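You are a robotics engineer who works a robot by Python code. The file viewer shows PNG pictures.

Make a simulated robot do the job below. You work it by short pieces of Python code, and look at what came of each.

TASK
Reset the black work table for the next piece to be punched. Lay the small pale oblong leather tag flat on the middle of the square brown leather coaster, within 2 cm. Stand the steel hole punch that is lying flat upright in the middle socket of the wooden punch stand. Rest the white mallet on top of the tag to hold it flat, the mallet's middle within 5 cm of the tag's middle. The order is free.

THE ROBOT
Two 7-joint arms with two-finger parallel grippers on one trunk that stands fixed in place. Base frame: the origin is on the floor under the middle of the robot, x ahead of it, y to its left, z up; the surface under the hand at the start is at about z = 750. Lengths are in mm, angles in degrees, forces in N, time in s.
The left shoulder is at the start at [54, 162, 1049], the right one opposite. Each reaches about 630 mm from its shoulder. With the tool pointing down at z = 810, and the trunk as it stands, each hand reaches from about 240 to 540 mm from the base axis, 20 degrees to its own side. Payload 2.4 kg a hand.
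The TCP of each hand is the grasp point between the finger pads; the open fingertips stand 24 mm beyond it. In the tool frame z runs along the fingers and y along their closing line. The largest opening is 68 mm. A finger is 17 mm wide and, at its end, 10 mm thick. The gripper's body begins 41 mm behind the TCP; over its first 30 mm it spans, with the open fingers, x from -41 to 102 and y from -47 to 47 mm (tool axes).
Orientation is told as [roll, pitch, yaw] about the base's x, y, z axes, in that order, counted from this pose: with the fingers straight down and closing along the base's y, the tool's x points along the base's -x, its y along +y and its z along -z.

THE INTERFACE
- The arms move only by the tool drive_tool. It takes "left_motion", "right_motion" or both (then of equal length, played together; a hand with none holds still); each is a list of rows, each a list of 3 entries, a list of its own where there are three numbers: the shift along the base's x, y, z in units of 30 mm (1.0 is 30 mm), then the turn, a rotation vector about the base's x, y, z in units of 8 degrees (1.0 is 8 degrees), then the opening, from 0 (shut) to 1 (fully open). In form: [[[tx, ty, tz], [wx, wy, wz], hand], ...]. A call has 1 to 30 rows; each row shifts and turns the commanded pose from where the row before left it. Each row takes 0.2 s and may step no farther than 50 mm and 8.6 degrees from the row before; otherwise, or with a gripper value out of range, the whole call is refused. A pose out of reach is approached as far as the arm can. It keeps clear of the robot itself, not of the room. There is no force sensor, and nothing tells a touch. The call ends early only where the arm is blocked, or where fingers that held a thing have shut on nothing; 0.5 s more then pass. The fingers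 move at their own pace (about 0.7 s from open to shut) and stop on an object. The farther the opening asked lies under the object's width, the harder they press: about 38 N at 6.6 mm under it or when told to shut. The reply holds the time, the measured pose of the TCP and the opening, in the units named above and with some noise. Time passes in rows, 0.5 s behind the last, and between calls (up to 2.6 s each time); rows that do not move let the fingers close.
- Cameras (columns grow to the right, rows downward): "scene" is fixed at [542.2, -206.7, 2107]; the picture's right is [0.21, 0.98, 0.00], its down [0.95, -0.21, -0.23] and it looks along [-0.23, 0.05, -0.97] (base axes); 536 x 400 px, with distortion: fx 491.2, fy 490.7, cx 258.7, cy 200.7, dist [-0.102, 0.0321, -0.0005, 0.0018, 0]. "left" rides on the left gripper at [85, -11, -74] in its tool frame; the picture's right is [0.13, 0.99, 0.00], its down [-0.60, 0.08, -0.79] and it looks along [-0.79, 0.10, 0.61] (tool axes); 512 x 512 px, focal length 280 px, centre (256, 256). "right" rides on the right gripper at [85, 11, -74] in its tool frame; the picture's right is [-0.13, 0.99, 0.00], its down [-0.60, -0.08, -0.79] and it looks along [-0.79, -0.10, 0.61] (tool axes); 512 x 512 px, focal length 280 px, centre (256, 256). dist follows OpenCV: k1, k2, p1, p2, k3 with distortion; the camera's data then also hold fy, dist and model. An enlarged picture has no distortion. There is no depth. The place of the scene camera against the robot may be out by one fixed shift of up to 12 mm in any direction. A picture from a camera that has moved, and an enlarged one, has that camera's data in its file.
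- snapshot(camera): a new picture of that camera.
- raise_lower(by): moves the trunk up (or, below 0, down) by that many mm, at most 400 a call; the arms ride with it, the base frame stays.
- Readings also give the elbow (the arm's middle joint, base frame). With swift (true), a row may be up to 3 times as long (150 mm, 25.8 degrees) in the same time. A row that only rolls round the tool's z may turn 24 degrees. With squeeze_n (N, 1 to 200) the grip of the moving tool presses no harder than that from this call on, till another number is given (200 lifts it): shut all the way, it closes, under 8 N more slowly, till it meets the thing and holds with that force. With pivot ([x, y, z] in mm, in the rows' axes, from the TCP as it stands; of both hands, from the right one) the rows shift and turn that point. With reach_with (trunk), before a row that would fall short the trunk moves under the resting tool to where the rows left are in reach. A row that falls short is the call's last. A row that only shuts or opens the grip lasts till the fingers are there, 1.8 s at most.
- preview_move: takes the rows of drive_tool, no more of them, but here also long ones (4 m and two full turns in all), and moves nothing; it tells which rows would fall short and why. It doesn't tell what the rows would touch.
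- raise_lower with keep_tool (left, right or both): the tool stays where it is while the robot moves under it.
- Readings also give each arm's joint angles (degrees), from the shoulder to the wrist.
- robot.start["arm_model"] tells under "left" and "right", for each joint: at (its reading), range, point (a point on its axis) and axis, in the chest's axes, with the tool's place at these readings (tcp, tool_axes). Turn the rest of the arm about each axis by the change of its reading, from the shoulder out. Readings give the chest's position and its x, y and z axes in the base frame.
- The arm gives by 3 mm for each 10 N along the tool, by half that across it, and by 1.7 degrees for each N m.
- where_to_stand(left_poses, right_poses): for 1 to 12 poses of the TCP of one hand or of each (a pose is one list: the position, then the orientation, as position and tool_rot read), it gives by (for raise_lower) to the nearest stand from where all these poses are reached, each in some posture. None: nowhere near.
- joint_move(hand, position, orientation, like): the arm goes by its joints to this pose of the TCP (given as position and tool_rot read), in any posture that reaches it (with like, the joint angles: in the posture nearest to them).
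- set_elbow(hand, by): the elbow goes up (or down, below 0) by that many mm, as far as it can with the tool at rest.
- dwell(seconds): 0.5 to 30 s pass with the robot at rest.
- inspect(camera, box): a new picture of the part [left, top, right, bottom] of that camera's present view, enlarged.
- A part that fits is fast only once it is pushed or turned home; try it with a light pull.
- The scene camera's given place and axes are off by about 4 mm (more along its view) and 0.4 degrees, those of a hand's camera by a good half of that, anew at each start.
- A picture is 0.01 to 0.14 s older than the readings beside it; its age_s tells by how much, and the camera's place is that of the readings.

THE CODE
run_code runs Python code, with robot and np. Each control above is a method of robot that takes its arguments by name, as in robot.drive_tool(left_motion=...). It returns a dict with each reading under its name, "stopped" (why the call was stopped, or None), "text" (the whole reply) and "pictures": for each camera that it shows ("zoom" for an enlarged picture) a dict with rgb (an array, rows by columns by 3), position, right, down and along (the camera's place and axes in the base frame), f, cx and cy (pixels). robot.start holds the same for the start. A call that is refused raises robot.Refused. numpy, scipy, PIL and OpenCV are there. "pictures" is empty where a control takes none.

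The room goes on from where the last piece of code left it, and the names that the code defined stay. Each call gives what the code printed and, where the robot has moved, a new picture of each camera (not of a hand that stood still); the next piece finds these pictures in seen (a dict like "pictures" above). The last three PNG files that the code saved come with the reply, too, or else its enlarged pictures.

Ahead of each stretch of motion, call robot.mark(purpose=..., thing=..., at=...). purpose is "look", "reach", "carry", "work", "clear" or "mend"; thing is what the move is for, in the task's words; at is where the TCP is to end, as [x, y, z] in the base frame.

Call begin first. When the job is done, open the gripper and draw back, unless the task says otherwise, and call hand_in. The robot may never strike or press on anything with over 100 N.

Request:
begin()

```text
The code runs in /workdir/runs/start0.
time_s: 0.0
left_position: [319.0, 258.9, 1081.4]
left_tool_rot: [0.0, 0.0, 0.2]
left_width: 68.1
left_joint angles: [-7.3, 127.9, 36.3, 97.2, 128.8, -99.3, 27.9]
left_elbow: [114.0, 341.1, 1197.5]
right_position: [238.5, -223.2, 1076.7]
right_tool_rot: [-0.1, -0.1, 0.0]
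right_width: 68.4
right_joint angles: [151.5, 69.9, -97.8, 121.2, 130.0, -115.4, 59.3]
right_elbow: [121.0, -376.2, 1134.7]
trunk travel left (down, up): [-264.0, 585.0]
chest position: [38.2, -0.7, 1051.2]
chest axes: [[0.99, 0.0002, -0.1407], [-0.0002, 1.0, 0.0001], [0.1407, -0.0001, 0.99]]
at 0 s; pictures: scene, right, left
```

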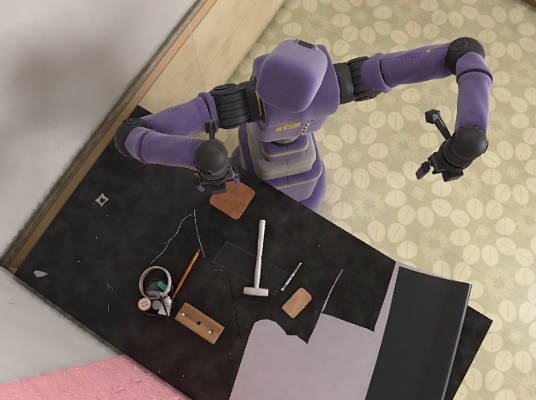

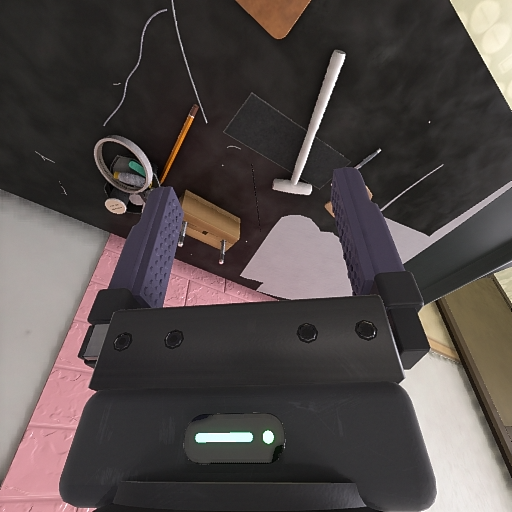

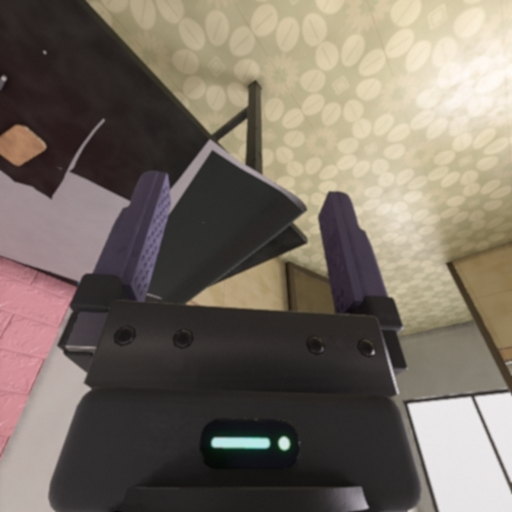

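```python
import json
print({k:(v if k not in ('pictures','text') else None) for k,v in robot.start.items()})
for c,p in robot.start['pictures'].items():
    print(c,{k:v for k,v in p.items() if k!='rgb'})
z1=robot.inspect(camera='scene',box=[130,170,350,360])
z2=robot.inspect(camera='scene',box=[160,285,240,355])
z3=robot.inspect(camera='scene',box=[240,250,330,330])
for z in (z1,z2,z3):
    print({k:v for k,v in z['pictures']['zoom'].items() if k!='rgb'}, z['pictures']['zoom']['rgb'].shape)
print(z1['text'])
```

```text
{'stopped': None, 'text': None, 'time_s': 0.0, 'left_position': [319.0, 258.9, 1081.4], 'left_tool_rot': [0.0, 0.0, 0.2], 'left_width': 68.1, 'left_joint angles': [-7.3, 127.9, 36.3, 97.2, 128.8, -99.3, 27.9], 'left_elbow': [114.0, 341.1, 1197.5], 'right_position': [238.5, -223.2, 1076.7], 'right_tool_rot': [-0.1, -0.1, 0.0], 'right_width': 68.4, 'right_joint angles': [151.5, 69.9, -97.8, 121.2, 130.0, -115.4, 59.3], 'right_elbow': [121.0, -376.2, 1134.7], 'trunk travel left (down, up)': [-264.0, 585.0], 'chest position': [38.2, -0.7, 1051.2], 'chest axes': [[0.99, 0.0002, -0.1407], [-0.0002, 1.0, 0.0001], [0.1407, -0.0001, 0.99]], 'pictures': None, 'arm_model': {'left': {'at': [-7.27, 127.91, 36.35, 97.24, 128.75, -99.28, 27.89], 'range': [[-66.0, 170.0], [-23.0, 147.0], [-147.0, 147.0], [2.0, 144.0], [-164.0, 164.0], [-115.0, 115.0], [-172.0, 172.0]], 'point': [[15.9, 101.2, -0.1], [15.9, 162.3, -0.1], [21.3, 218.9, 43.6], [56.4, 341.5, 155.3], [120.5, 328.3, 192.5], [246.7, 259.1, 235.4], [254.7, 259.1, 181.0]], 'axis': [[0.0, -1.0, 0.0001], [0.9924, 0.0, -0.1227], [-0.0754, -0.789, -0.6097], [0.5102, 0.4948, -0.7034], [-0.8404, 0.4607, -0.2855], [-0.462, -0.8843, -0.0673], [-0.1443, 0.0001, 0.9895]], 'slides': [False, False, False, False, False, False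, False], 'tcp': [270.7, 259.1, 71.1], 'tool_axes': [[-0.9895, -0.0011, -0.1443], [-0.001, 1.0, -0.0003], [0.1443, -0.0001, -0.9895]]}, 'right': {'at': [151.47, 69.94, -97.77, 121.21, 129.96, -115.36, 59.27], 'range': [[-66.0, 170.0], [-23.0, 147.0], [-147.0, 147.0], [2.0, 144.0], [-164.0, 164.0], [-115.0, 115.0], [-172.0, 172.0]], 'point': [[15.9, -101.0, -0.1], [15.9, -162.2, -0.1], [27.6, -229.6, 21.6], [69.5, -377.9, 92.0], [108.6, -339.4, 143.6], [167.9, -222.7, 217.1], [175.9, -222.8, 162.6]], 'axis': [[0.0, -1.0, 0.0001], [0.8804, 0.0, -0.4742], [0.1626, -0.9393, 0.3021], [-0.8122, 0.0464, 0.5816], [0.395, 0.7774, 0.4895], [0.8508, -0.5106, 0.1245], [0.1441, -0.0012, -0.9896]], 'slides': [False, False, False, False, False, False, False], 'tcp': [191.9, -222.9, 52.8], 'tool_axes': [[-0.9896, -0.0004, -0.1441], [-0.0002, 1.0, -0.0012], [0.1441, -0.0012, -0.9896]]}}}
scene {'position': array([ 542.2, -206.7, 2107. ]), 'right': array([0.2144, 0.9767, 0.    ]), 'down': array([ 0.9501, -0.2086, -0.2322]), 'along': array([-0.2268,  0.0498, -0.9727]), 'f': 491.2, 'cx': 258.7, 'cy': 200.7, 'fy': 490.7, 'dist': array([-0.102 ,  0.0321, -0.0005,  0.0018,  0.    ]), 'model': 'radial', 'age_s': 0.105}
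right {'position': array([ 155.8, -212.2, 1150.1]), 'right': array([ 0.1295,  0.9916, -0.0012]), 'down': array([ 0.6055, -0.0781,  0.792 ]), 'along': array([ 0.7852, -0.1033, -0.6106]), 'f': 280.3, 'cx': 256.0, 'cy': 256.0, 'age_s': 0.037}
left {'position': array([ 236.6,  248.8, 1157.3]), 'right': array([-1.312e-01,  9.914e-01,  3.000e-04]), 'down': array([0.6043, 0.0797, 0.7927]), 'along': array([ 0.7858,  0.1042, -0.6095]), 'f': 280.3, 'cx': 256.0, 'cy': 256.0, 'age_s': 0.039}
{'position': array([ 542.2, -206.7, 2107. ]), 'right': array([0.2144, 0.9767, 0.    ]), 'down': array([ 0.9501, -0.2086, -0.2322]), 'along': array([-0.2268,  0.0498, -0.9727]), 'f': 1004.2, 'cx': 307.7, 'cy': 63.2, 'age_s': 0.105} (396, 536, 3)
{'position': array([ 542.2, -206.7, 2107. ]), 'right': array([0.2144, 0.9767, 0.    ]), 'down': array([ 0.9501, -0.2086, -0.2322]), 'along': array([-0.2268,  0.0498, -0.9727]), 'f': 2693.5, 'cx': 594.5, 'cy': -464.5, 'age_s': 0.105} (396, 536, 3)
{'position': array([ 542.2, -206.7, 2107. ]), 'right': array([0.2144, 0.9767, 0.    ]), 'down': array([ 0.9501, -0.2086, -0.2322]), 'along': array([-0.2268,  0.0498, -0.9727]), 'f': 2392.3, 'cx': 139.0, 'cy': -240.7, 'age_s': 0.105} (396, 536, 3)
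2.04 times; it has an f, cx and cy of its own
at 0 s; pictures: 002_zoom.png, 003_zoom.png, 004_zoom.png
```

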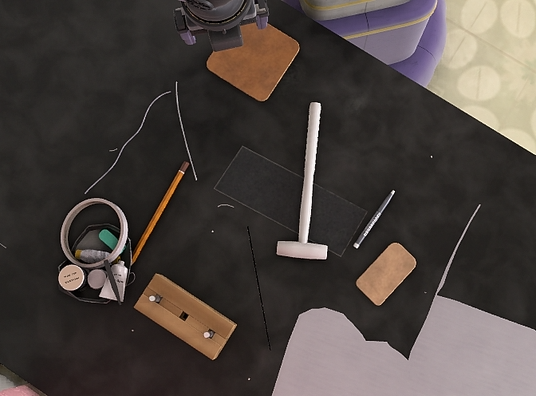

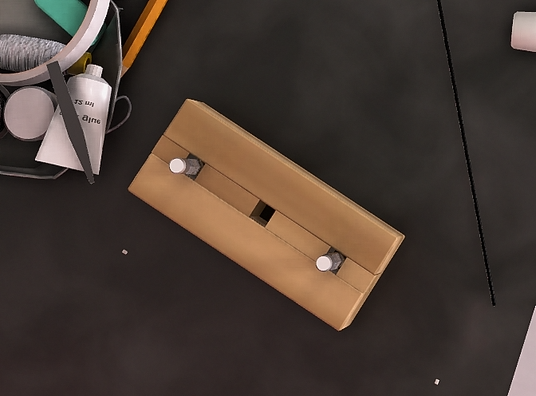

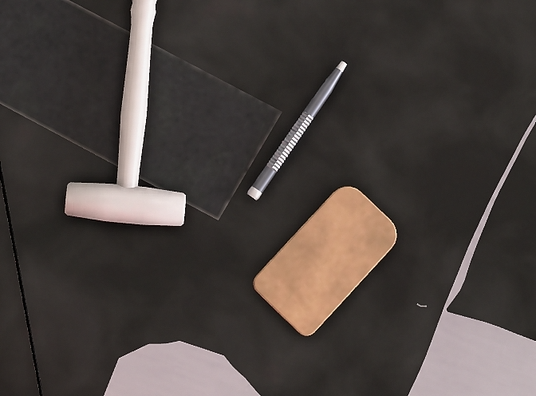

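```python
import cv2
from PIL import Image
from scipy.spatial.transform import Rotation as Rot
def ray(p,u,v):
    if 'dist' in p and p['dist'] is not None:
        K=np.array([[p['f'],0,p['cx']],[0,p.get('fy',p['f']),p['cy']],[0,0,1.]])
        x,y=cv2.undistortPoints(np.array([[[u,v]]],float),K,np.array(p['dist']))[0,0]
    else:
        x=(u-p['cx'])/p['f'];y=(v-p['cy'])/p['f']
    d=np.array(p['along'])+x*np.array(p['right'])+y*np.array(p['down'])
    return np.array(p['position'],float),d/np.linalg.norm(d)
def onz(p,u,v,z):
    o,d=ray(p,u,v);return o+d*(z-o[2])/d[2]
def proj(p,X):
    X=np.array(X,float)-p['position']
    c=np.array([X@p['right'],X@p['down'],X@p['along']])
    if 'dist' in p and p['dist'] is not None:
        K=np.array([[p['f'],0,p['cx']],[0,p.get('fy',p['f']),p['cy']],[0,0,1.]])
        return cv2.projectPoints(c[None],np.zeros(3),np.zeros(3),K,np.array(p['dist']))[0][0,0]
    return np.array([p['cx']+p['f']*c[0]/c[2],p['cy']+p['f']*c[1]/c[2]])
def tri(*obs):
    A=np.zeros((3,3));b=np.zeros(3);rs=[]
    for p,u,v in obs:
        o,d=ray(p,u,v);M=np.eye(3)-np.outer(d,d);A+=M;b+=M@o;rs.append((o,M))
    X=np.linalg.solve(A,b)
    return X,[round(float(np.linalg.norm(M@(X-o))),1) for o,M in rs]
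def zoom(cam,box): return robot.inspect(camera=cam,box=box)['pictures']['zoom']
def save(p,name,s=1):
    im=Image.fromarray(p['rgb'] if isinstance(p,dict) else p)
    if s!=1: im=im.resize((int(im.width*s),int(im.height*s)),Image.LANCZOS)
    im.save(name)
np.set_printoptions(precision=1,suppress=True)
Z1,Z2,Z3=[z['pictures']['zoom'] for z in (z1,z2,z3)]
R1=zoom('right',[165,180,255,270])
R2=zoom('right',[260,40,420,200])
L1=zoom('left',[0,70,100,170])
```

```text
at 0 s; pictures: 005_zoom.png, 006_zoom.png, 007_zoom.png
```

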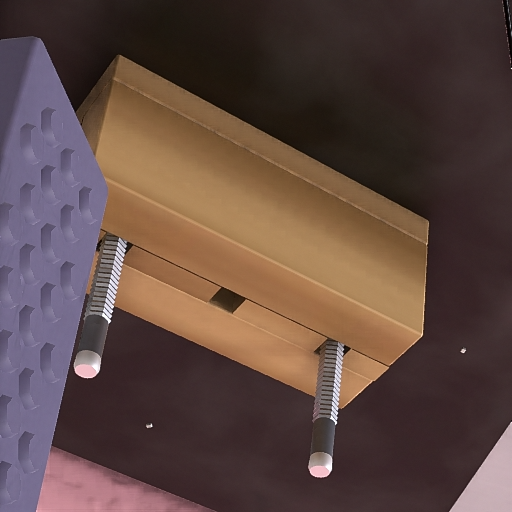

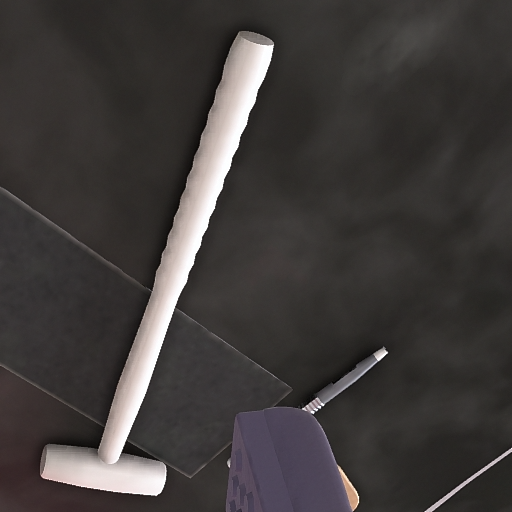

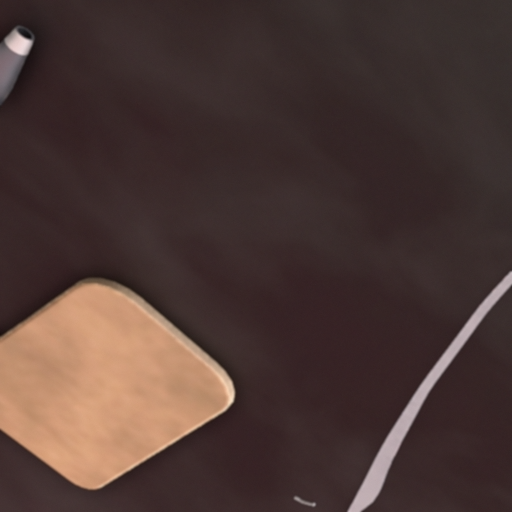

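```python
Z4=zoom('scene',[195,170,270,230])
Z5=zoom('scene',[215,210,305,305])
R3=zoom('right',[225,0,325,100])
print('punch top A',tri((Z2,178,166),(R1,86,370)))
print('punch top B',tri((Z2,324,263),(R1,320,471)))
print('socket',tri((Z2,263,213),(R1,227,300)))
print('speck1',tri((Z2,124.5,252),(R1,149,426)))
print('speck2',tri((Z2,436.5,382),(R1,463,351)))
print('patch corner',tri((Z3,281,112),(R2,292,388)))
print('patch corner2',tri((Z3,219,219),(R2,191,477)))
print('punch tip',tri((Z3,344,63),(R2,385,350),(L1,24,34)))
print('punch tip RL',tri((R2,385,350),(L1,24,34)))
print('speck3',tri((Z3,422,305),(L1,305,502)))
print('tag corner',tri((Z3,397,234),(L1,234,394)))
print('tag corner',tri((Z3,306,336),(L1,92,489)))
```

```text
punch top A (array([ 497.1, -388.2,  848.5]), [2.5, 2.5])
punch top B (array([ 552.9, -330.8,  850.4]), [2.9, 2.9])
socket (array([ 525. , -359.6,  798.8]), [3.1, 3.1])
speck1 (array([ 534.2, -401.8,  840.3]), [21.1, 21.1])
speck2 (array([ 619.6, -298.2,  747.3]), [3.5, 3.5])
patch corner (array([441.2, -98.4, 749.9]), [4.7, 4.7])
patch corner2 (array([ 492.1, -145.9,  749.2]), [4.2, 4.2])
punch tip (array([423.6, -56.6, 751.3]), [5.3, 4.2, 1.8])
punch tip RL (array([422.8, -53. , 753.4]), [0.6, 0.6])
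speck3 (array([564.6, -48.4, 745.3]), [2.9, 2.9])
tag corner (array([524.3, -52.8, 746.9]), [3.1, 3.1])
tag corner (array([ 567.3, -115.2,  746.6]), [3.0, 3.0])
at 0 s; pictures: 008_zoom.png, 009_zoom.png, 010_zoom.png
```

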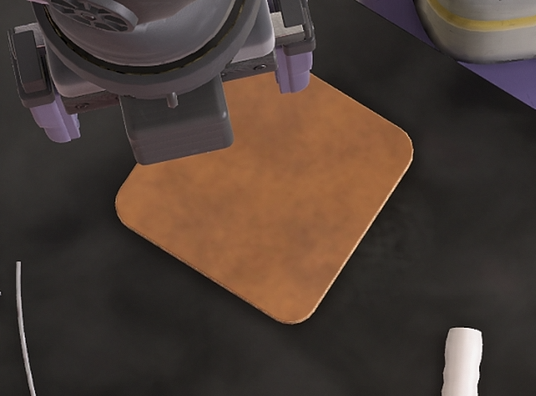

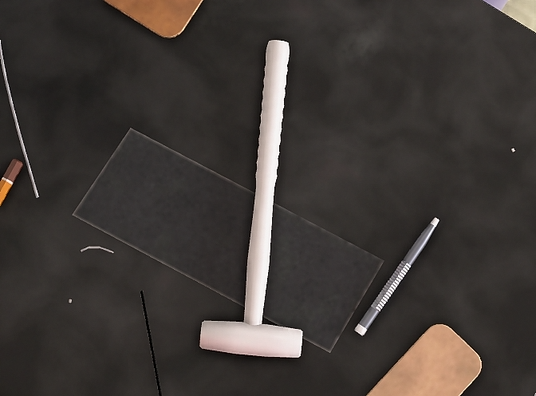

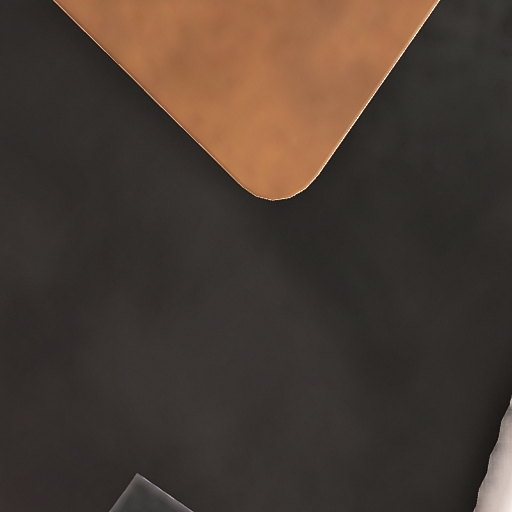

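```python
pairs=[('speck2',(Z2,436.5,382),(R1,463,351)),('patch',(Z3,281,112),(R2,292,388)),('patch2',(Z3,219,219),(R2,191,477)),('patch3',(Z5,131,128),(R3,137,473)),('coaster',(Z4,292,324),(R3,274,200)),('speck3',(Z3,422,305),(L1,305,502))]
for n,a,b in pairs:
    print(n,onz(*a,750),onz(*b,750),onz(*b,750)-onz(*a,750))
print('tag corners')
for uv in [(346,186),(397,234),(306,336),(253,285)]: print(onz(Z3,*uv,754))
print('punch',onz(Z3,344,63,755),onz(Z3,252,197,755))
print('coaster')
for uv in [(115,207),(292,324),(413,148)]: print(onz(Z4,*uv,754))
print('mallet end',tri((Z5,278,41),(R2,256,38)))
print('mallet headL',tri((Z5,201,335),(R2,43,461)),'headR',tri((Z5,302,344),(R2,164,479)))
print(onz(Z5,278,41,760),onz(Z5,201,335,763),onz(Z5,302,344,763))
G1=zoom('scene',[185,150,255,205]);G2=zoom('scene',[405,135,475,190])
for k,p in dict(G1=G1,G2=G2).items():
    im=p['rgb'].copy()
    c=np.array(robot.start['right_position' if k=='G1' else 'left_position'])
    for sy in (-1,1):
        for dy in (34,44):
            for dx in (-8.5,8.5):
                uv=proj(p,c+[dx,sy*dy,-24]);cv2.circle(im,tuple(int(round(a)) for a in uv),2,(0,255,0),-1)
    save(im,k+'.png',1.8)
```

```text
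speck2 [ 619.  -301.5  750. ] [ 616.7 -294.1  750. ] [-2.4  7.4  0. ]
patch [ 442.5 -102.9  750. ] [440.2 -93.8 750. ] [-2.3  9.1  0. ]
patch2 [ 492.8 -150.2  750. ] [ 490.9 -141.9  750. ] [-1.9  8.3  0. ]
patch3 [ 319.5 -248.6  750. ] [ 316.1 -239.3  750. ] [-3.5  9.3  0. ]
coaster [ 264.5 -210.8  750. ] [ 262.7 -200.2  750. ] [-1.8 10.6  0. ]
speck3 [562.4 -50.9 750. ] [563.1 -43.2 750. ] [0.7 7.7 0. ]
tag corners
[490.5 -77.1 754. ]
[522.1 -55.6 754. ]
[ 564.8 -117.7  754. ]
[ 531.9 -140.   754. ]
punch [423.7 -62.3 755. ] [ 485.1 -129.8  755. ]
coaster
[ 198.7 -274.8  754. ]
[ 265.3 -210.8  754. ]
[ 200.6 -143.8  754. ]
mallet end (array([ 282.9, -134.8,  760.2]), [5.0, 5.0])
mallet headL (array([ 464.4, -226.8,  756.3]), [4.2, 4.2]) headR (array([ 483.7, -162.8,  758.5]), [4.9, 4.9])
[ 284.4 -139.5  760. ] [ 464.8 -230.9  763. ] [ 484.5 -167.8  763. ]
at 0 s; pictures: G1.png, G2.png
```

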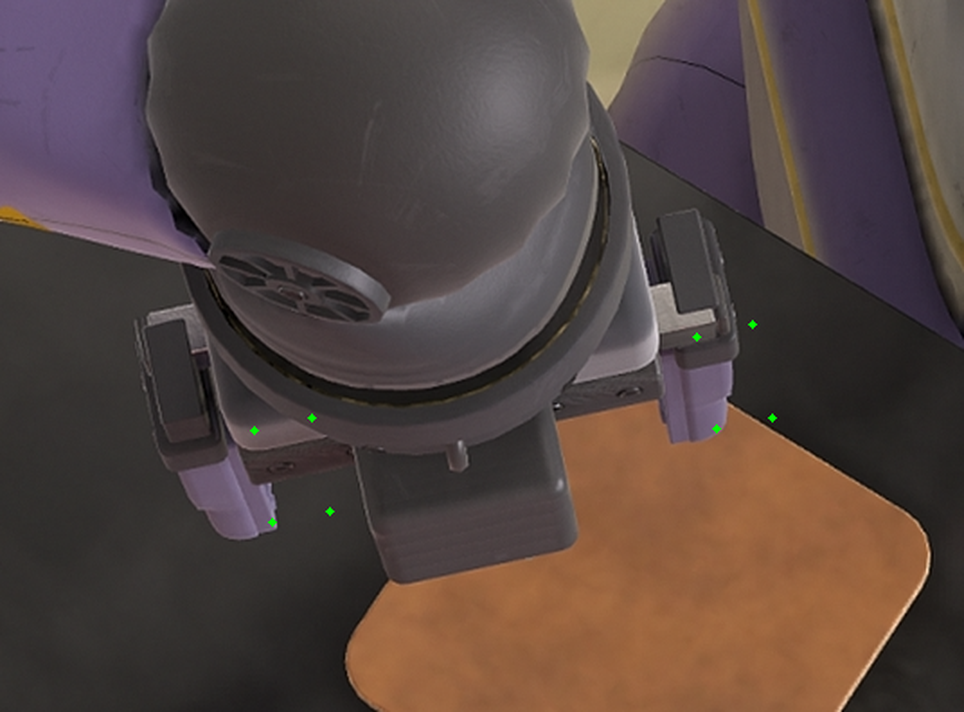

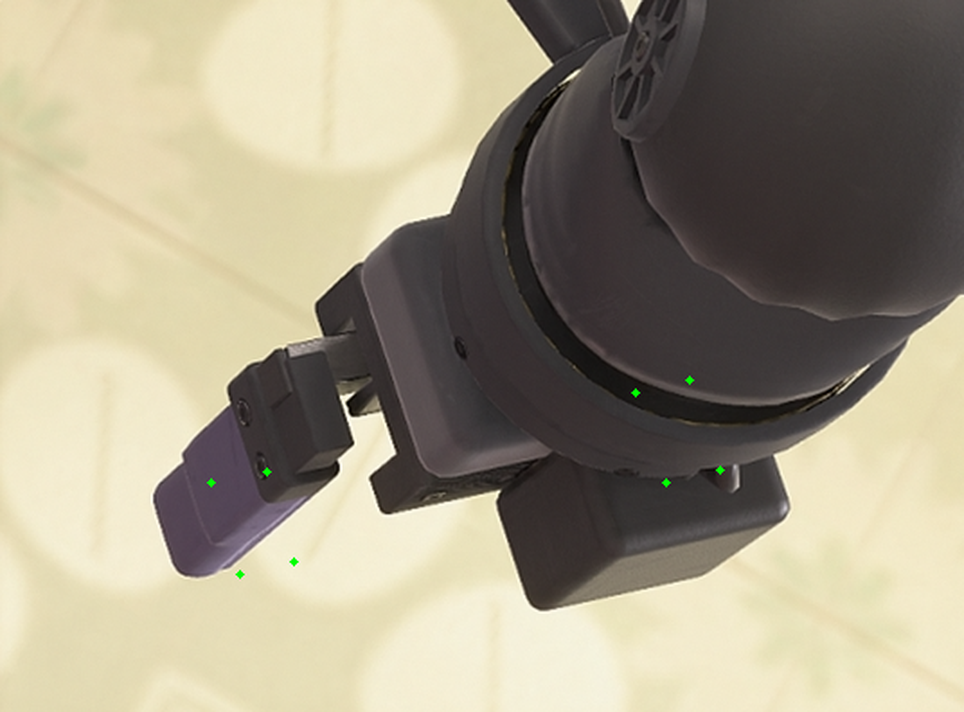

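```python
OFF=np.array([-2,9,0.])
S0=robot.start['pictures']['scene']
print('edge',onz(Z4,356,0,750)+OFF,onz(Z4,535,109,750)+OFF,onz(Z1,535,155,750)+OFF,onz(S0,140,106,750)+OFF)
def seg(p,seed,thr):
    g=p['rgb'].astype(float)
    m=thr(g).astype(np.uint8)
    n,l=cv2.connectedComponents(m)
    m=(l==l[seed[1],seed[0]]).astype(np.uint8)
    c=max(cv2.findContours(m,cv2.RETR_EXTERNAL,cv2.CHAIN_APPROX_NONE)[0],key=len)[:,0]
    return c
def rect(p,c,z):
    P=np.array([onz(p,u,v,z)[:2] for u,v in c],np.float32)
    return cv2.minAreaRect(P)
print('tag',rect(Z3,seg(Z3,(325,260),lambda g:g[...,0]>130),754))
print('coaster',rect(Z4,seg(Z4,(280,200),lambda g:g[...,0]-g[...,2]>45),754))
print('mallet',rect(Z5,seg(Z5,(262,240),lambda g:g[...,0]>130),760))
print('punch',rect(Z3,seg(Z3,(252,193),lambda g:g[...,2]>70),755))
print('stand',rect(Z2,seg(Z2,(260,170),lambda g:g[...,0]-g[...,2]>35),798))
B0=np.diag([-1.,1,-1])
def Rtool(rpy): return Rot.from_euler('xyz',rpy,degrees=True).as_matrix()@B0
def rpy_of(R): return Rot.from_matrix(R@B0).as_euler('xyz',degrees=True)
def frame(z,x):
    z=np.array(z,float);z/=np.linalg.norm(z);x=np.array(x,float);x-=z*(x@z);x/=np.linalg.norm(x)
    return np.column_stack([x,np.cross(z,x),z])
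def az(a,el=0): 
    a=np.radians(a);e=np.radians(el);return np.array([np.cos(a)*np.cos(e),np.sin(a)*np.cos(e),np.sin(e)])
def wts(n,*poses):
    r=robot.where_to_stand(right_poses=[[float(a) for a in p] for p in poses]);print(n,r['text'])
wts('tag-56',[525,-89,775,0,0,-56])
wts('tag124',[525,-89,775,0,0,124])
wts('punch132',[470,-106,775,0,0,132])
wts('mallet',[410,-171,778,0,0,-17])
wts('mallet163',[410,-171,778,0,0,163])
for y in (-135,-90,-56,0,20,45,124,200): wts('coaster%d'%y,[197,-200,779,0,0,y])
for a in (-45,-25):
  for el in (-1,-15):
    r=rpy_of(frame(az(a,el),[0,0,1]));P=np.array([523,-355,835])-20*az(a,el)
    wts('stand %d %d'%(a,el),[*P,*r],[*(P+[0,0,60]),*r])
print(robot.where_to_stand(left_poses=[[525,-89,775,0,0,-56]])['text'])
```

```text
edge [ 126.7 -144.8  750. ] [191.8 -79.1 750. ] [415.4 146.1 750. ] [-139.3 -414.5  750. ]
tag ((526.530029296875, -96.81554412841797), (44.059547424316406, 79.91731262207031), 33.85670852661133)
coaster ((199.491943359375, -209.2509765625), (100.14971160888672, 99.96517944335938), 45.23152160644531)
mallet ((384.06585693359375, -169.876953125), (66.31560516357422, 209.95018005371094), 71.56489562988281)
punch ((454.1041564941406, -95.99565124511719), (7.241310119628906, 91.87815856933594), 42.05318832397461)
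stand ((524.1458129882812, -361.51165771484375), (123.38907623291016, 52.97773742675781), 45.29479217529297)
tag-56 by: None
tag124 by: None
punch132 by: -200.0
mallet by: 0.0
mallet163 by: 0.0
coaster-135 by: 100.0
coaster-90 by: 100.0
coaster-56 by: 100.0
coaster0 by: 100.0
coaster20 by: 100.0
coaster45 by: 100.0
coaster124 by: 100.0
coaster200 by: 100.0
stand -45 -1 by: -100.0
stand -45 -15 by: -100.0
stand -25 -1 by: -100.0
stand -25 -15 by: 0.0
by: None
at 0 s; pictures: scene
```

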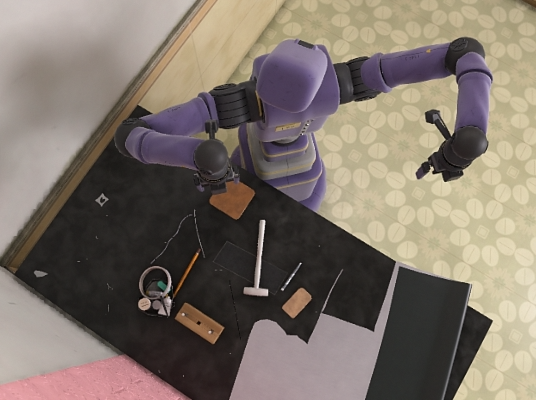

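```python
from scipy.optimize import least_squares
AM=robot.start['arm_model']['right']
q0=np.array(AM['at']);RNG=np.array(AM['range']);PT=np.array(AM['point']);AX=np.array(AM['axis']);AX/=np.linalg.norm(AX,axis=1)[:,None]
CP=np.array(robot.start['chest position']);CA=np.array(robot.start['chest axes']).T
def fk(q,cp=CP,ca=CA):
    R=np.eye(3);t=np.zeros(3);pts=[]
    for i in range(7):
        pts.append(ca@(R@PT[i]+t)+cp)
        Ri=Rot.from_rotvec(AX[i]*np.radians(q[i]-q0[i])).as_matrix()
        t=t+R@(PT[i]-Ri@PT[i]);R=R@Ri
    return ca@(R@np.array(AM['tcp'])+t)+cp, ca@R@np.array(AM['tool_axes']).T, np.array(pts)
print(fk(q0))
def ik(P,R,qi,cp=CP,ca=CA,w=0.02):
    def f(q):
        p,r,_=fk(q,cp,ca)
        return np.r_[p-P,200*Rot.from_matrix(r@R.T).as_rotvec(),w*(q-qi)]
    s=least_squares(f,np.clip(qi,RNG[:,0]+.1,RNG[:,1]-.1),bounds=(RNG[:,0],RNG[:,1]))
    return s.x,np.linalg.norm(s.fun[:6])
def row(P0,R0,P1,R1,g):
    return [((np.array(P1)-P0)/30).tolist(),(Rot.from_matrix(R1@R0.T).as_rotvec(degrees=True)/8).tolist(),float(g)]
Pc=np.array(robot.start['right_position']);Rc=Rtool(robot.start['right_tool_rot'])
r=robot.preview_move(right_motion=[row(Pc,Rc,[524.5,-88,775],Rtool([0,0,-56]),1)]);print(r['text'])
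def lean(yaw,t): # t>0: fingers point away along azimuth yaw
    return Rot.from_euler('z',yaw,degrees=True).as_matrix()@Rot.from_euler('y',-t,degrees=True).as_matrix()@B0
TAG=np.array([524.5,-88,750])
for s in (0,-10,-20):
  for t in (0,10,15,20,30):
    R=lean(-56,t);P=TAG+s*az(-56)-24*R[:,2]+[0,0,2]
    r=robot.where_to_stand(right_poses=[[*map(float,P),*map(float,rpy_of(R))]]);print(s,t,P,r['text'],[round(ik(P,R,q0,CP+[0,0,h])[1],1) for h in (0,-100)])
```

```text
(array([ 235.7, -223.6, 1076.4]), array([[-1., -0.,  0.],
       [-0.,  1., -0.],
       [-0., -0., -1.]]), array([[  53.9, -101.7, 1048.9],
       [  54. , -162.9, 1048.8],
       [  68.6, -230.3, 1068.7],
       [ 120. , -378.6, 1132.5],
       [ 166. , -340.1, 1178.1],
       [ 235. , -223.4, 1242.5],
       [ 235.3, -223.5, 1187.4]]))
right hand would fall short: row 1 (row 1: the arm is stretched; short by 31.0 mm and 4.0 degrees; the last pose is in reach with the trunk moved by -100.0 mm; with reach_with the robot looks for a place from which the rows are in reach)
0 0 [524.5 -88.  776. ] by: None [np.float64(19.8), np.float64(10.5)]
0 10 [522.2 -84.5 775.6] by: -200.0 [np.float64(10.5), np.float64(0.7)]
0 15 [521.  -82.9 775.2] by: -200.0 [np.float64(6.9), np.float64(0.1)]
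0 20 [519.9 -81.2 774.6] by: -200.0 [np.float64(4.1), np.float64(0.1)]
0 30 [517.8 -78.1 772.8] by: -200.0 [np.float64(1.0), np.float64(0.0)]
-10 0 [518.9 -79.7 776. ] by: None [np.float64(16.6), np.float64(7.3)]
-10 10 [516.6 -76.3 775.6] by: -200.0 [np.float64(7.8), np.float64(0.1)]
-10 15 [515.4 -74.6 775.2] by: -200.0 [np.float64(4.5), np.float64(0.1)]
-10 20 [514.3 -72.9 774.6] by: -200.0 [np.float64(1.9), np.float64(0.1)]
-10 30 [512.2 -69.8 772.8] by: -200.0 [np.float64(0.2), np.float64(0.0)]
-20 0 [513.3 -71.4 776. ] by: -200.0 [np.float64(13.6), np.float64(4.3)]
-20 10 [511.  -68.  775.6] by: -200.0 [np.float64(5.3), np.float64(0.1)]
-20 15 [509.8 -66.3 775.2] by: -200.0 [np.float64(2.2), np.float64(0.1)]
-20 20 [508.7 -64.6 774.6] by: -200.0 [np.float64(0.3), np.float64(0.0)]
-20 30 [506.6 -61.5 772.8] by: -200.0 [np.float64(0.1), np.float64(0.0)]
at 0 s; pictures: scene
```

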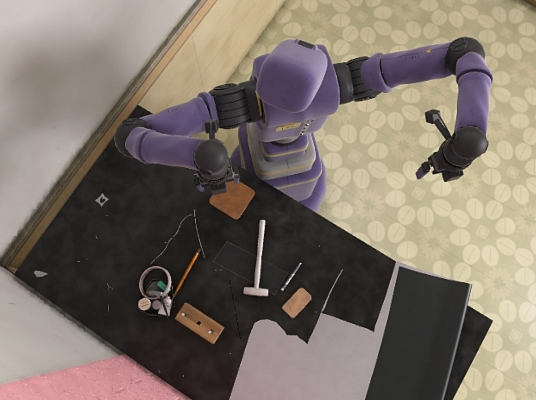

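```python
def w1(p): return robot.where_to_stand(right_poses=[[float(a) for a in p]])['by']
for z in (775,850):
    print(z,[(x,w1([x,-162,z,0,0,-20])) for x in range(180,600,20)])
for P,y in (([470,-106,775],132),([490,-106,775],-56),([540,-100,775],-56),([570,-100,775],-56),([620,-100,775],-56),([197.5,-200,779],0),([197.5,-200,779],45),([197.5,-200,779],-45),([197.5,-200,830],45)):
    print(P,y,robot.preview_move(right_motion=[row(Pc,Rc,P,Rtool([0,0,y]),1)])['text'])
T1=zoom('scene',[200,20,380,230])
```

```text
775 [(180, 100.0), (200, 100.0), (220, 0.0), (240, 0.0), (260, 0.0), (280, 0.0), (300, 0.0), (320, 0.0), (340, 0.0), (360, 0.0), (380, 0.0), (400, 0.0), (420, -100.0), (440, -100.0), (460, -200.0), (480, -200.0), (500, -200.0), (520, -200.0), (540, None), (560, None), (580, None)]
850 [(180, 100.0), (200, 100.0), (220, 100.0), (240, 100.0), (260, 0.0), (280, 0.0), (300, 0.0), (320, 0.0), (340, 0.0), (360, 0.0), (380, 0.0), (400, 0.0), (420, 0.0), (440, -100.0), (460, -100.0), (480, -100.0), (500, -100.0), (520, None), (540, None), (560, None), (580, None)]
[470, -106, 775] 132 every row is in reach
[490, -106, 775] -56 every row is in reach
[540, -100, 775] -56 right hand would fall short: row 1 (row 1: the arm is stretched; short by 46.0 mm and 6.0 degrees; the last pose is in reach with the trunk moved by -150.0 mm; with reach_with the robot looks for a place from which the rows are in reach)
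[570, -100, 775] -56 right hand would fall short: row 1 (row 1: the arm is stretched; short by 80.0 mm and 10.0 degrees; no clear posture reaches the last pose from here; with reach_with the robot looks for a place from which the rows are in reach)
[620, -100, 775] -56 right hand would fall short: row 1 (row 1: the arm is stretched; short by 136.0 mm and 15.0 degrees; no clear posture reaches the last pose from here; with reach_with the robot looks for a place from which the rows are in reach)
[197.5, -200, 779] 0 right hand would fall short: row 1 (row 1: the arm would meet the robot's body; short by 216.0 mm and 0.0 degrees; the last pose is in reach with the trunk moved by 50.0 mm; with reach_with the robot looks for a place from which the rows are in reach)
[197.5, -200, 779] 45 right hand would fall short: row 1 (row 1: the arm would meet the robot's body; short by 211.0 mm and 32.0 degrees; the last pose is in reach with the trunk moved by 50.0 mm; with reach_with the robot looks for a place from which the rows are in reach)
[197.5, -200, 779] -45 right hand would fall short: row 1 (row 1: joint 4 at its end (1 is at the shoulder); short by 184.0 mm and 28.0 degrees; the last pose is in reach with the trunk moved by 50.0 mm; with reach_with the robot looks for a place from which the rows are in reach)
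[197.5, -200, 830] 45 right hand would fall short: row 1 (row 1: the arm would meet the robot's body; short by 166.0 mm and 30.0 degrees; the last pose is in reach with the trunk moved by 100.0 mm; with reach_with the robot looks for a place from which the rows are in reach)
at 0 s; pictures: scene, 100_zoom.png
```

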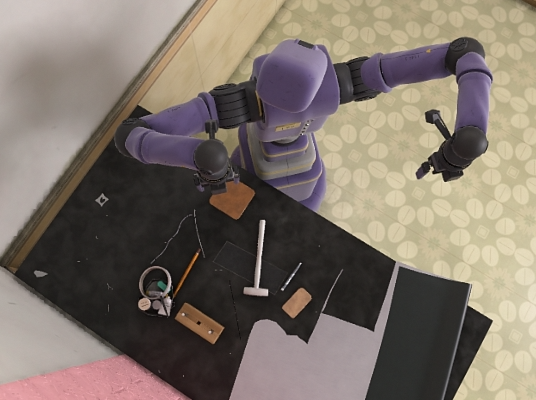

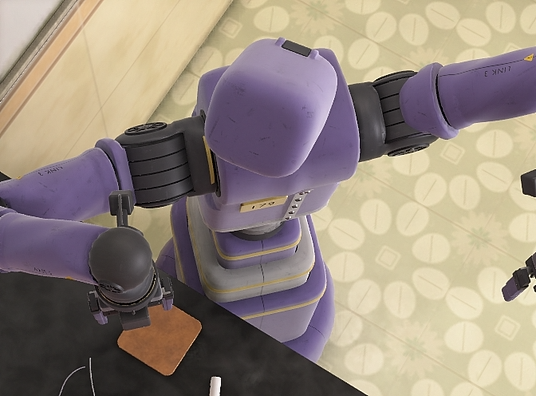

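```python
PAZ=-47.9
for a in (0,10):
  for saz in (-45,-30):
    Rp=lean(PAZ+180,a);G=np.array([470,-107,754.]);Pp=G-20*Rp[:,2]
    Rs=frame(az(saz,-a),[0,0,1]);Ps=np.array([523,-355,832])-20*Rs[:,2]
    W=[(Pc,Rc),(Pp+[0,0,60],Rp),(Pp,Rp),(Pp+[0,0,60],Rp),(Ps+[0,0,70],Rs),(Ps,Rs)]
    rows=[row(*W[i],*W[i+1],1) for i in range(len(W)-1)]
    print(a,saz,robot.preview_move(right_motion=rows)['text'])
    W2=[(Pc,Rc)]+[(p+[0,0,100],r) for p,r in W[1:]]
    rows=[row(*W2[i],*W2[i+1],1) for i in range(len(W)-1)]
    print('   as if -100:',robot.preview_move(right_motion=rows)['text'])
    q=q0.copy()
    for i in range(len(W2)-1):
        rv=Rot.from_matrix(W2[i+1][1]@W2[i][1].T).as_rotvec()
        for s in np.linspace(0,1,9)[1:]:
            q,e=ik(W2[i][0]+s*(W2[i+1][0]-W2[i][0]),Rot.from_rotvec(s*rv).as_matrix()@W2[i][1],q)
        print('     ',q,round(e,1),fk(q)[2][3]-[0,0,100])
def zat(cam,u,v,h=43):
    W_,H_=(536,400) if cam=='scene' else (512,512)
    hv=int(h*0.74) if cam=='scene' else h
    u=int(np.clip(u,h,W_-h));v=int(np.clip(v,hv,H_-hv))
    return zoom(cam,[u-h,v-hv,u+h,v+hv])
V0={'speckA':zat('right',429,122),'patchL':zat('right',235,128),'patchR':zat('right',350,170)}
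V0L={'speckA':zat('left',45,52)}
ZP=zat('scene',291,277,30)
save(np.hstack([V0[k]['rgb'] for k in V0]),'a.png');save(ZP,'b.png',1.5);save(R1,'c.png',2)
```

```text
0 -45 every row is in reach
   as if -100: every row is in reach
      [109.1  21.4 -98.5  61.1 101.2 -91.2 -93.1] 0.0 [ 282.4 -225.9  990.1]
      [ 102.2   22.  -101.    62.9   97.9  -83.5  -92.1] 0.0 [ 285.1 -228.5  961.3]
      [109.1  21.4 -98.5  61.1 101.2 -91.2 -93.1] 0.0 [ 282.4 -225.9  990.1]
      [ 119.8   48.6 -133.1   96.3   10.2  -84.8  -62.9] 0.0 [ 220.7 -329.6  996.8]
      [ 107.8   44.6 -134.7   90.1    5.6  -85.8  -52.6] 0.0 [ 237.9 -317.3  962.5]
0 -30 every row is in reach
   as if -100: every row is in reach
      [109.1  21.4 -98.5  61.1 101.2 -91.2 -93.1] 0.0 [ 282.4 -225.9  990.1]
      [ 102.2   22.  -101.    62.9   97.9  -83.5  -92.1] 0.0 [ 285.1 -228.5  961.3]
      [109.1  21.4 -98.5  61.1 101.2 -91.2 -93.1] 0.0 [ 282.4 -225.9  990.1]
      [ 116.    63.2 -124.6  103.3   -4.2  -68.4  -68.8] 0.0 [ 179.5 -366.5  974.3]
      [ 104.1   58.5 -127.1   97.1  -12.8  -71.2  -56.1] 0.0 [ 197.7 -355.8  948.7]
10 -45 every row is in reach
   as if -100: every row is in reach
      [ 106.5   18.8  -96.    48.   108.   -95.3 -102.3] 0.0 [ 286.5 -215.1  981.4]
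      [  99.5   19.6  -97.8   50.   105.6  -87.6 -102.6] 0.0 [ 288.  -218.7  952. ]
      [ 106.5   18.8  -96.    48.   108.   -95.3 -102.4] 0.0 [ 286.5 -215.1  981.4]
      [ 120.8   51.5 -125.9   96.5   20.2  -80.7  -72.6] 0.0 [ 212.4 -336.8  999.2]
      [ 110.    48.6 -128.4   92.8   13.7  -80.3  -61.6] 0.0 [ 227.  -328.7  969.4]
10 -30 every row is in reach
   as if -100: every row is in reach
      [ 106.5   18.8  -96.    48.   108.   -95.3 -102.3] 0.0 [ 286.5 -215.1  981.4]
      [  99.5   19.6  -97.8   50.   105.6  -87.6 -102.6] 0.0 [ 288.  -218.7  952. ]
      [ 106.5   18.8  -96.    48.   108.   -95.3 -102.4] 0.0 [ 286.5 -215.1  981.4]
      [ 116.5   65.  -117.2  103.4   11.   -64.7  -81.7] 0.0 [ 173.8 -369.7  976.6]
      [ 105.4   62.  -120.2   99.7   -0.2  -64.8  -68.4] 0.0 [ 186.9 -363.4  953.2]
at 0 s; pictures: scene, a.png, b.png, c.png
```

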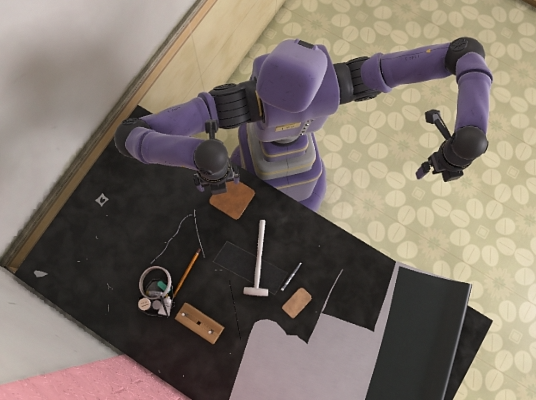

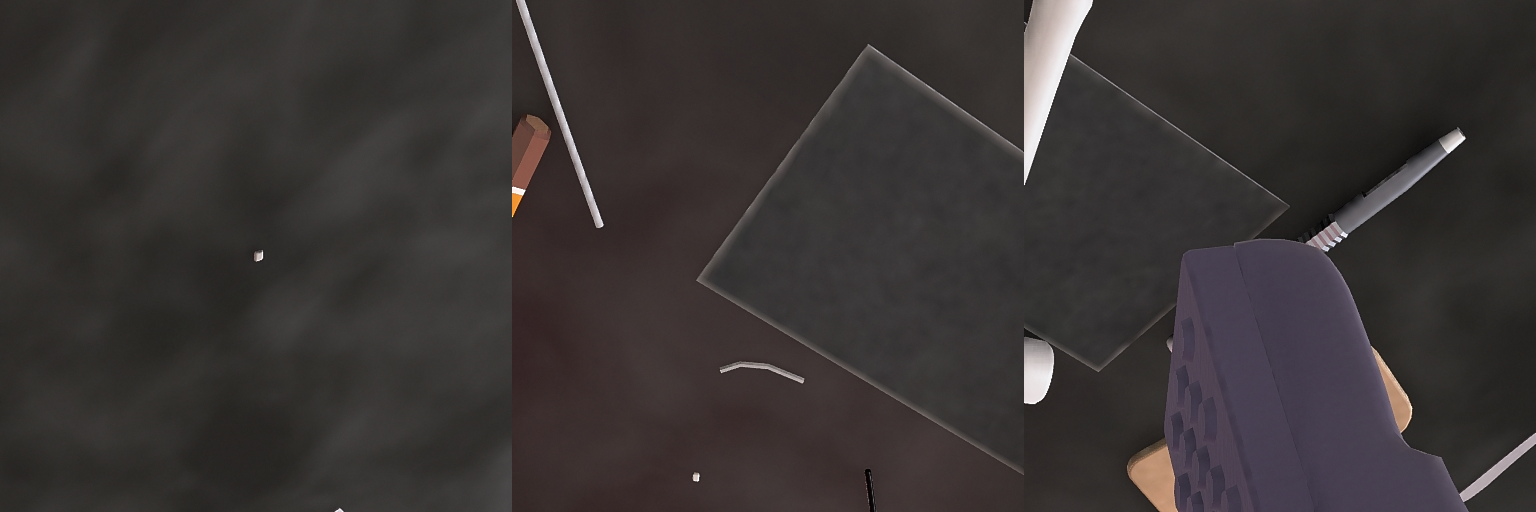

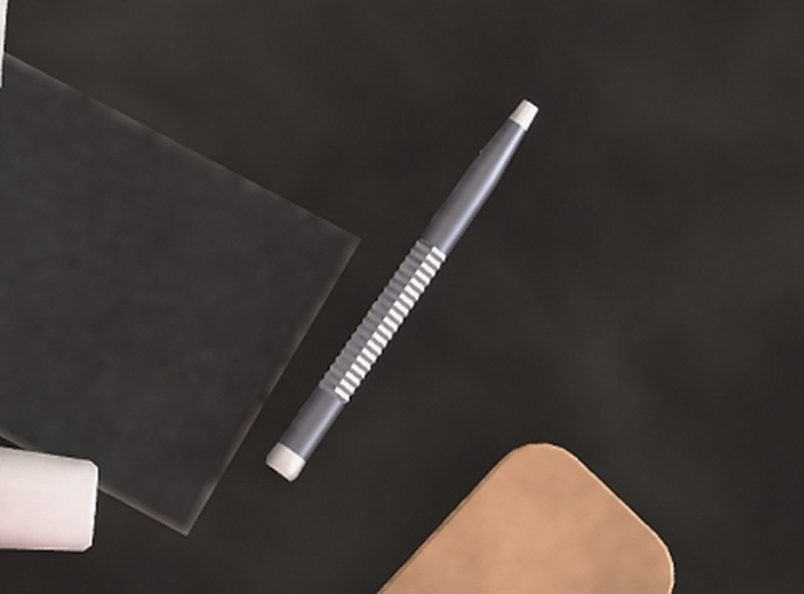

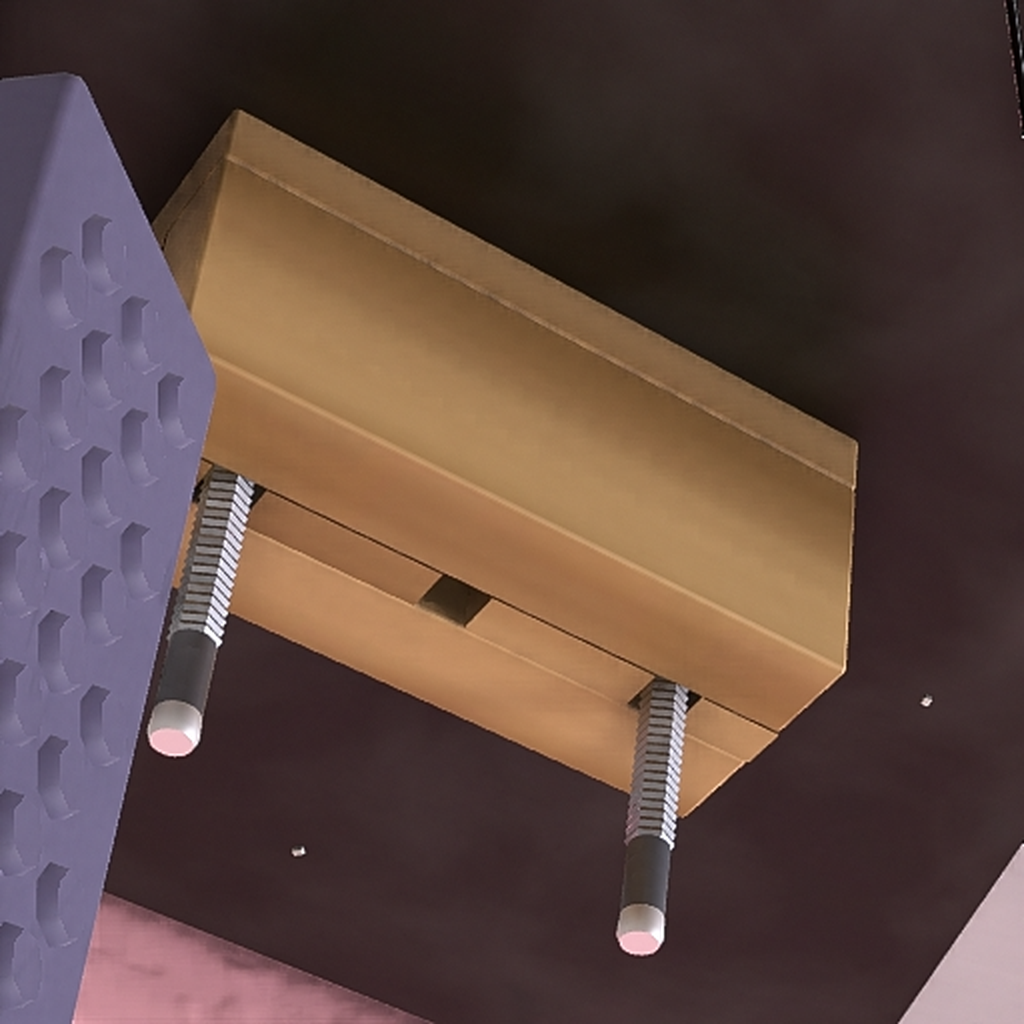

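```python
ST={'P':Pc.copy(),'R':Rc.copy(),'g':1.0}
def upd(r,show=True):
    ST['P']=np.array(r['right_position']);ST['R']=Rtool(r['right_tool_rot']);ST['r']=r
    if show: print('stopped',r['stopped'],{k:r[k] for k in ('time_s','right_position','right_tool_rot','right_width','right_joint angles','right_elbow','chest position')})
    return r
def mkrows(fn,n,P0,R0,ease=True):
    rows=[];Pp,Rp=P0,R0
    for i in range(1,n+1):
        s=i/n
        if ease:
            a=0.2;v=1/(1-a)
            s=v*s*s/(2*a) if s<a else (1-v*(1-s)**2/(2*a) if s>1-a else v*(s-a/2))
        P,R,g=fn(s);rows.append(row(Pp,Rp,P,R,np.clip(g,0,1)));Pp,Rp=P,R
    return rows
def plan(P1,R1=None,g=None,ctrl=(),step=35,rstep=8.3,rspan=(0,1),gspan=(0,1),P0=None,R0=None,g0=None):
    from math import comb
    P0=ST['P'] if P0 is None else np.array(P0,float);R0=ST['R'] if R0 is None else R0;g0=ST['g'] if g0 is None else g0
    R1=R0 if R1 is None else R1;g=g0 if g is None else g
    C=np.array([P0,*ctrl,P1],float);k=len(C)-1;rv=Rot.from_matrix(R1@R0.T).as_rotvec()
    sp=lambda s,a:np.clip((s-a[0])/(a[1]-a[0]),0,1)
    fn=lambda s:(sum(comb(k,i)*s**i*(1-s)**(k-i)*C[i] for i in range(k+1)),Rot.from_rotvec(rv*sp(s,rspan)).as_matrix()@R0,g0+(g-g0)*sp(s,gspan))
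    for n in range(1,31):
        rows=mkrows(fn,n,P0,R0)
        if max(np.linalg.norm(r[0]) for r in rows)*30<=step and max(np.linalg.norm(r[1]) for r in rows)*8<=rstep: return rows
    raise ValueError('too long')
def go(rows,check=True,**kw):
    if check:
        t=robot.preview_move(right_motion=rows)['text']
        if 'every row is in reach' not in t: raise RuntimeError(t)
    r=robot.drive_tool(right_motion=rows,**kw);ST['g']=rows[-1][2]
    return upd(r)
tip=onz(ZP,531/1.5,102/1.5,754)+OFF;butt=onz(ZP,279/1.5,474/1.5,754)+OFF
pd=(butt-tip)/np.linalg.norm(butt-tip);PAZ=np.degrees(np.arctan2(pd[1],pd[0]));print(tip,butt,PAZ,np.linalg.norm(butt-tip))
Gp=butt-24*pd;Rp=lean(PAZ+180,0)
pre=np.array([Gp[0],Gp[1],815.])
robot.mark(purpose='reach',thing='steel hole punch',at=[float(Gp[0]),float(Gp[1]),775.])
r=upd(robot.raise_lower(by=-120));print(r['text'])
if r['stopped'] is None:
    rows=plan(pre,Rp,0.42,ctrl=[pre+[-10,-5,110]]);print(len(rows),pre)
    r=go(rows);print(r['text'])
```

```text
[420.9 -52.9 754. ] [ 483.5 -120.8  754. ] -47.32165660586626 92.28500177681599
stopped None {'time_s': 2.0, 'right_position': [239.6, -222.7, 956.1], 'right_tool_rot': [-0.1, -0.1, 0.0], 'right_width': 68.4, 'right_joint angles': [166.3, 71.9, -103.1, 125.1, 134.9, -115.5, 61.4], 'right_elbow': [126.0, -381.9, 1008.6], 'chest position': [61.5, -0.8, 932.0]}
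time_s: 2.0
left_position: [319.9, 259.4, 962.8]
left_tool_rot: [0.1, 0.2, 0.1]
left_width: 68.1
left_joint angles: [7.1, 127.5, 29.8, 102.6, 131.5, -99.0, 28.4]
left_elbow: [117.3, 343.8, 1081.0]
right_position: [239.6, -222.7, 956.1]
right_tool_rot: [-0.1, -0.1, 0.0]
right_width: 68.4
right_joint angles: [166.3, 71.9, -103.1, 125.1, 134.9, -115.5, 61.4]
right_elbow: [126.0, -381.9, 1008.6]
trunk travel left (down, up): [-144.0, 705.0]
chest position: [61.5, -0.8, 932.0]
chest axes: [[0.9715, 0.0, -0.2371], [0.0, 1.0, 0.0001], [0.2371, -0.0001, 0.9715]]
20 [ 467.2 -103.1  815. ]
stopped None {'time_s': 6.9, 'right_position': [464.9, -103.1, 815.4], 'right_tool_rot': [0.2, -0.2, 132.8], 'right_width': 30.0, 'right_joint angles': [115.8, 28.3, -96.7, 77.5, 100.7, -91.6, -84.0], 'right_elbow': [294.0, -252.1, 971.4], 'chest position': [61.8, -0.2, 932.1]}
time_s: 6.9
left_position: [320.4, 259.5, 962.3]
left_tool_rot: [0.0, 0.2, 0.1]
left_width: 68.1
left_joint angles: [7.3, 127.2, 29.7, 103.2, 131.3, -98.8, 28.6]
left_elbow: [118.3, 345.2, 1081.1]
right_position: [464.9, -103.1, 815.4]
right_tool_rot: [0.2, -0.2, 132.8]
right_width: 30.0
right_joint angles: [115.8, 28.3, -96.7, 77.5, 100.7, -91.6, -84.0]
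right_elbow: [294.0, -252.1, 971.4]
right joints allow a turn about the tool's z of: [260.0, -80.0]
trunk travel left (down, up): [-144.0, 705.0]
chest position: [61.8, -0.2, 932.1]
chest axes: [[0.9714, -0.0002, -0.2376], [0.0, 1.0, -0.0008], [0.2376, 0.0008, 0.9714]]
at 7 s; pictures: scene, right, left
```

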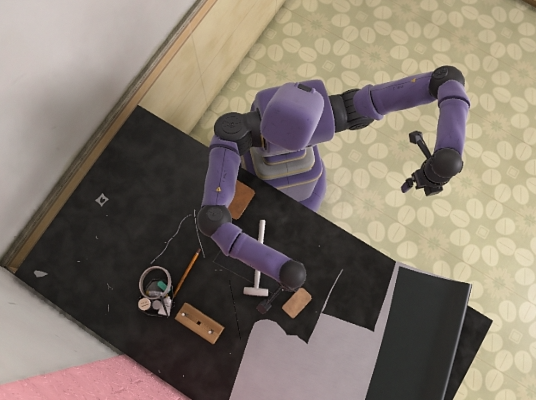

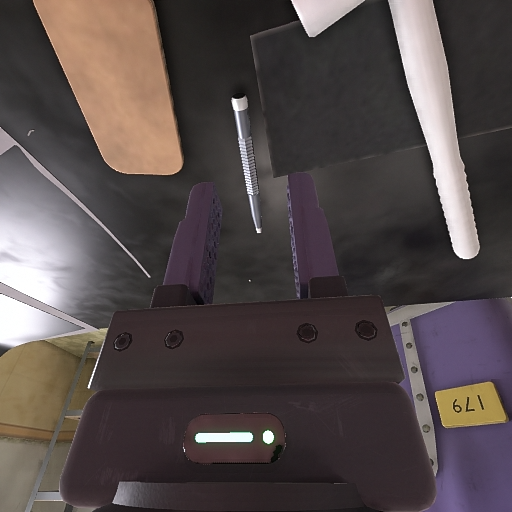

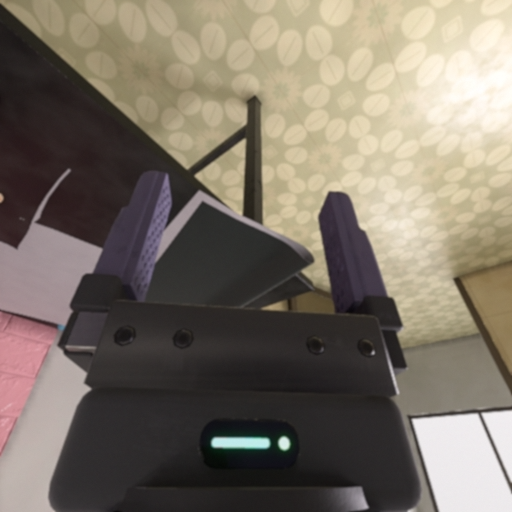

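```python
ST1=dict(ST)
V1={'a':zoom('right',[175,150,325,300]),'b':zoom('right',[185,20,325,160]),'c':zoom('right',[10,0,200,190])}
F1=seen['right']
for k in V1: save(V1[k],k+'.png',2)
print(ST['R'].T@(F1['position']-ST['P']), [np.round(ST['R'].T@F1[k],4).tolist() for k in ('right','down','along')])
F0=robot.start['pictures']['right']
print(Rc.T@(F0['position']-Pc), [np.round(Rc.T@F0[k],4).tolist() for k in ('right','down','along')])
for k in V1: print(V1[k]['position'],V1[k]['along'].tolist())
```

```text
[ 85.9  11.3 -73.6] [[-0.1307, 0.9915, -0.0001], [-0.6051, -0.0797, -0.7922], [-0.7854, -0.1035, 0.6103]]
[ 82.6  10.9 -73.6] [[-0.1295, 0.9916, -0.0003], [-0.6069, -0.0795, -0.7908], [-0.7841, -0.1022, 0.6121]]
[ 515.3 -173.8  888.7] [-0.4607, 0.6467, -0.6079]
[ 515.3 -173.8  888.7] [-0.4607, 0.6467, -0.6079]
[ 515.3 -173.8  888.7] [-0.4607, 0.6467, -0.6079]
at 7 s; pictures: a.png, b.png, c.png
```

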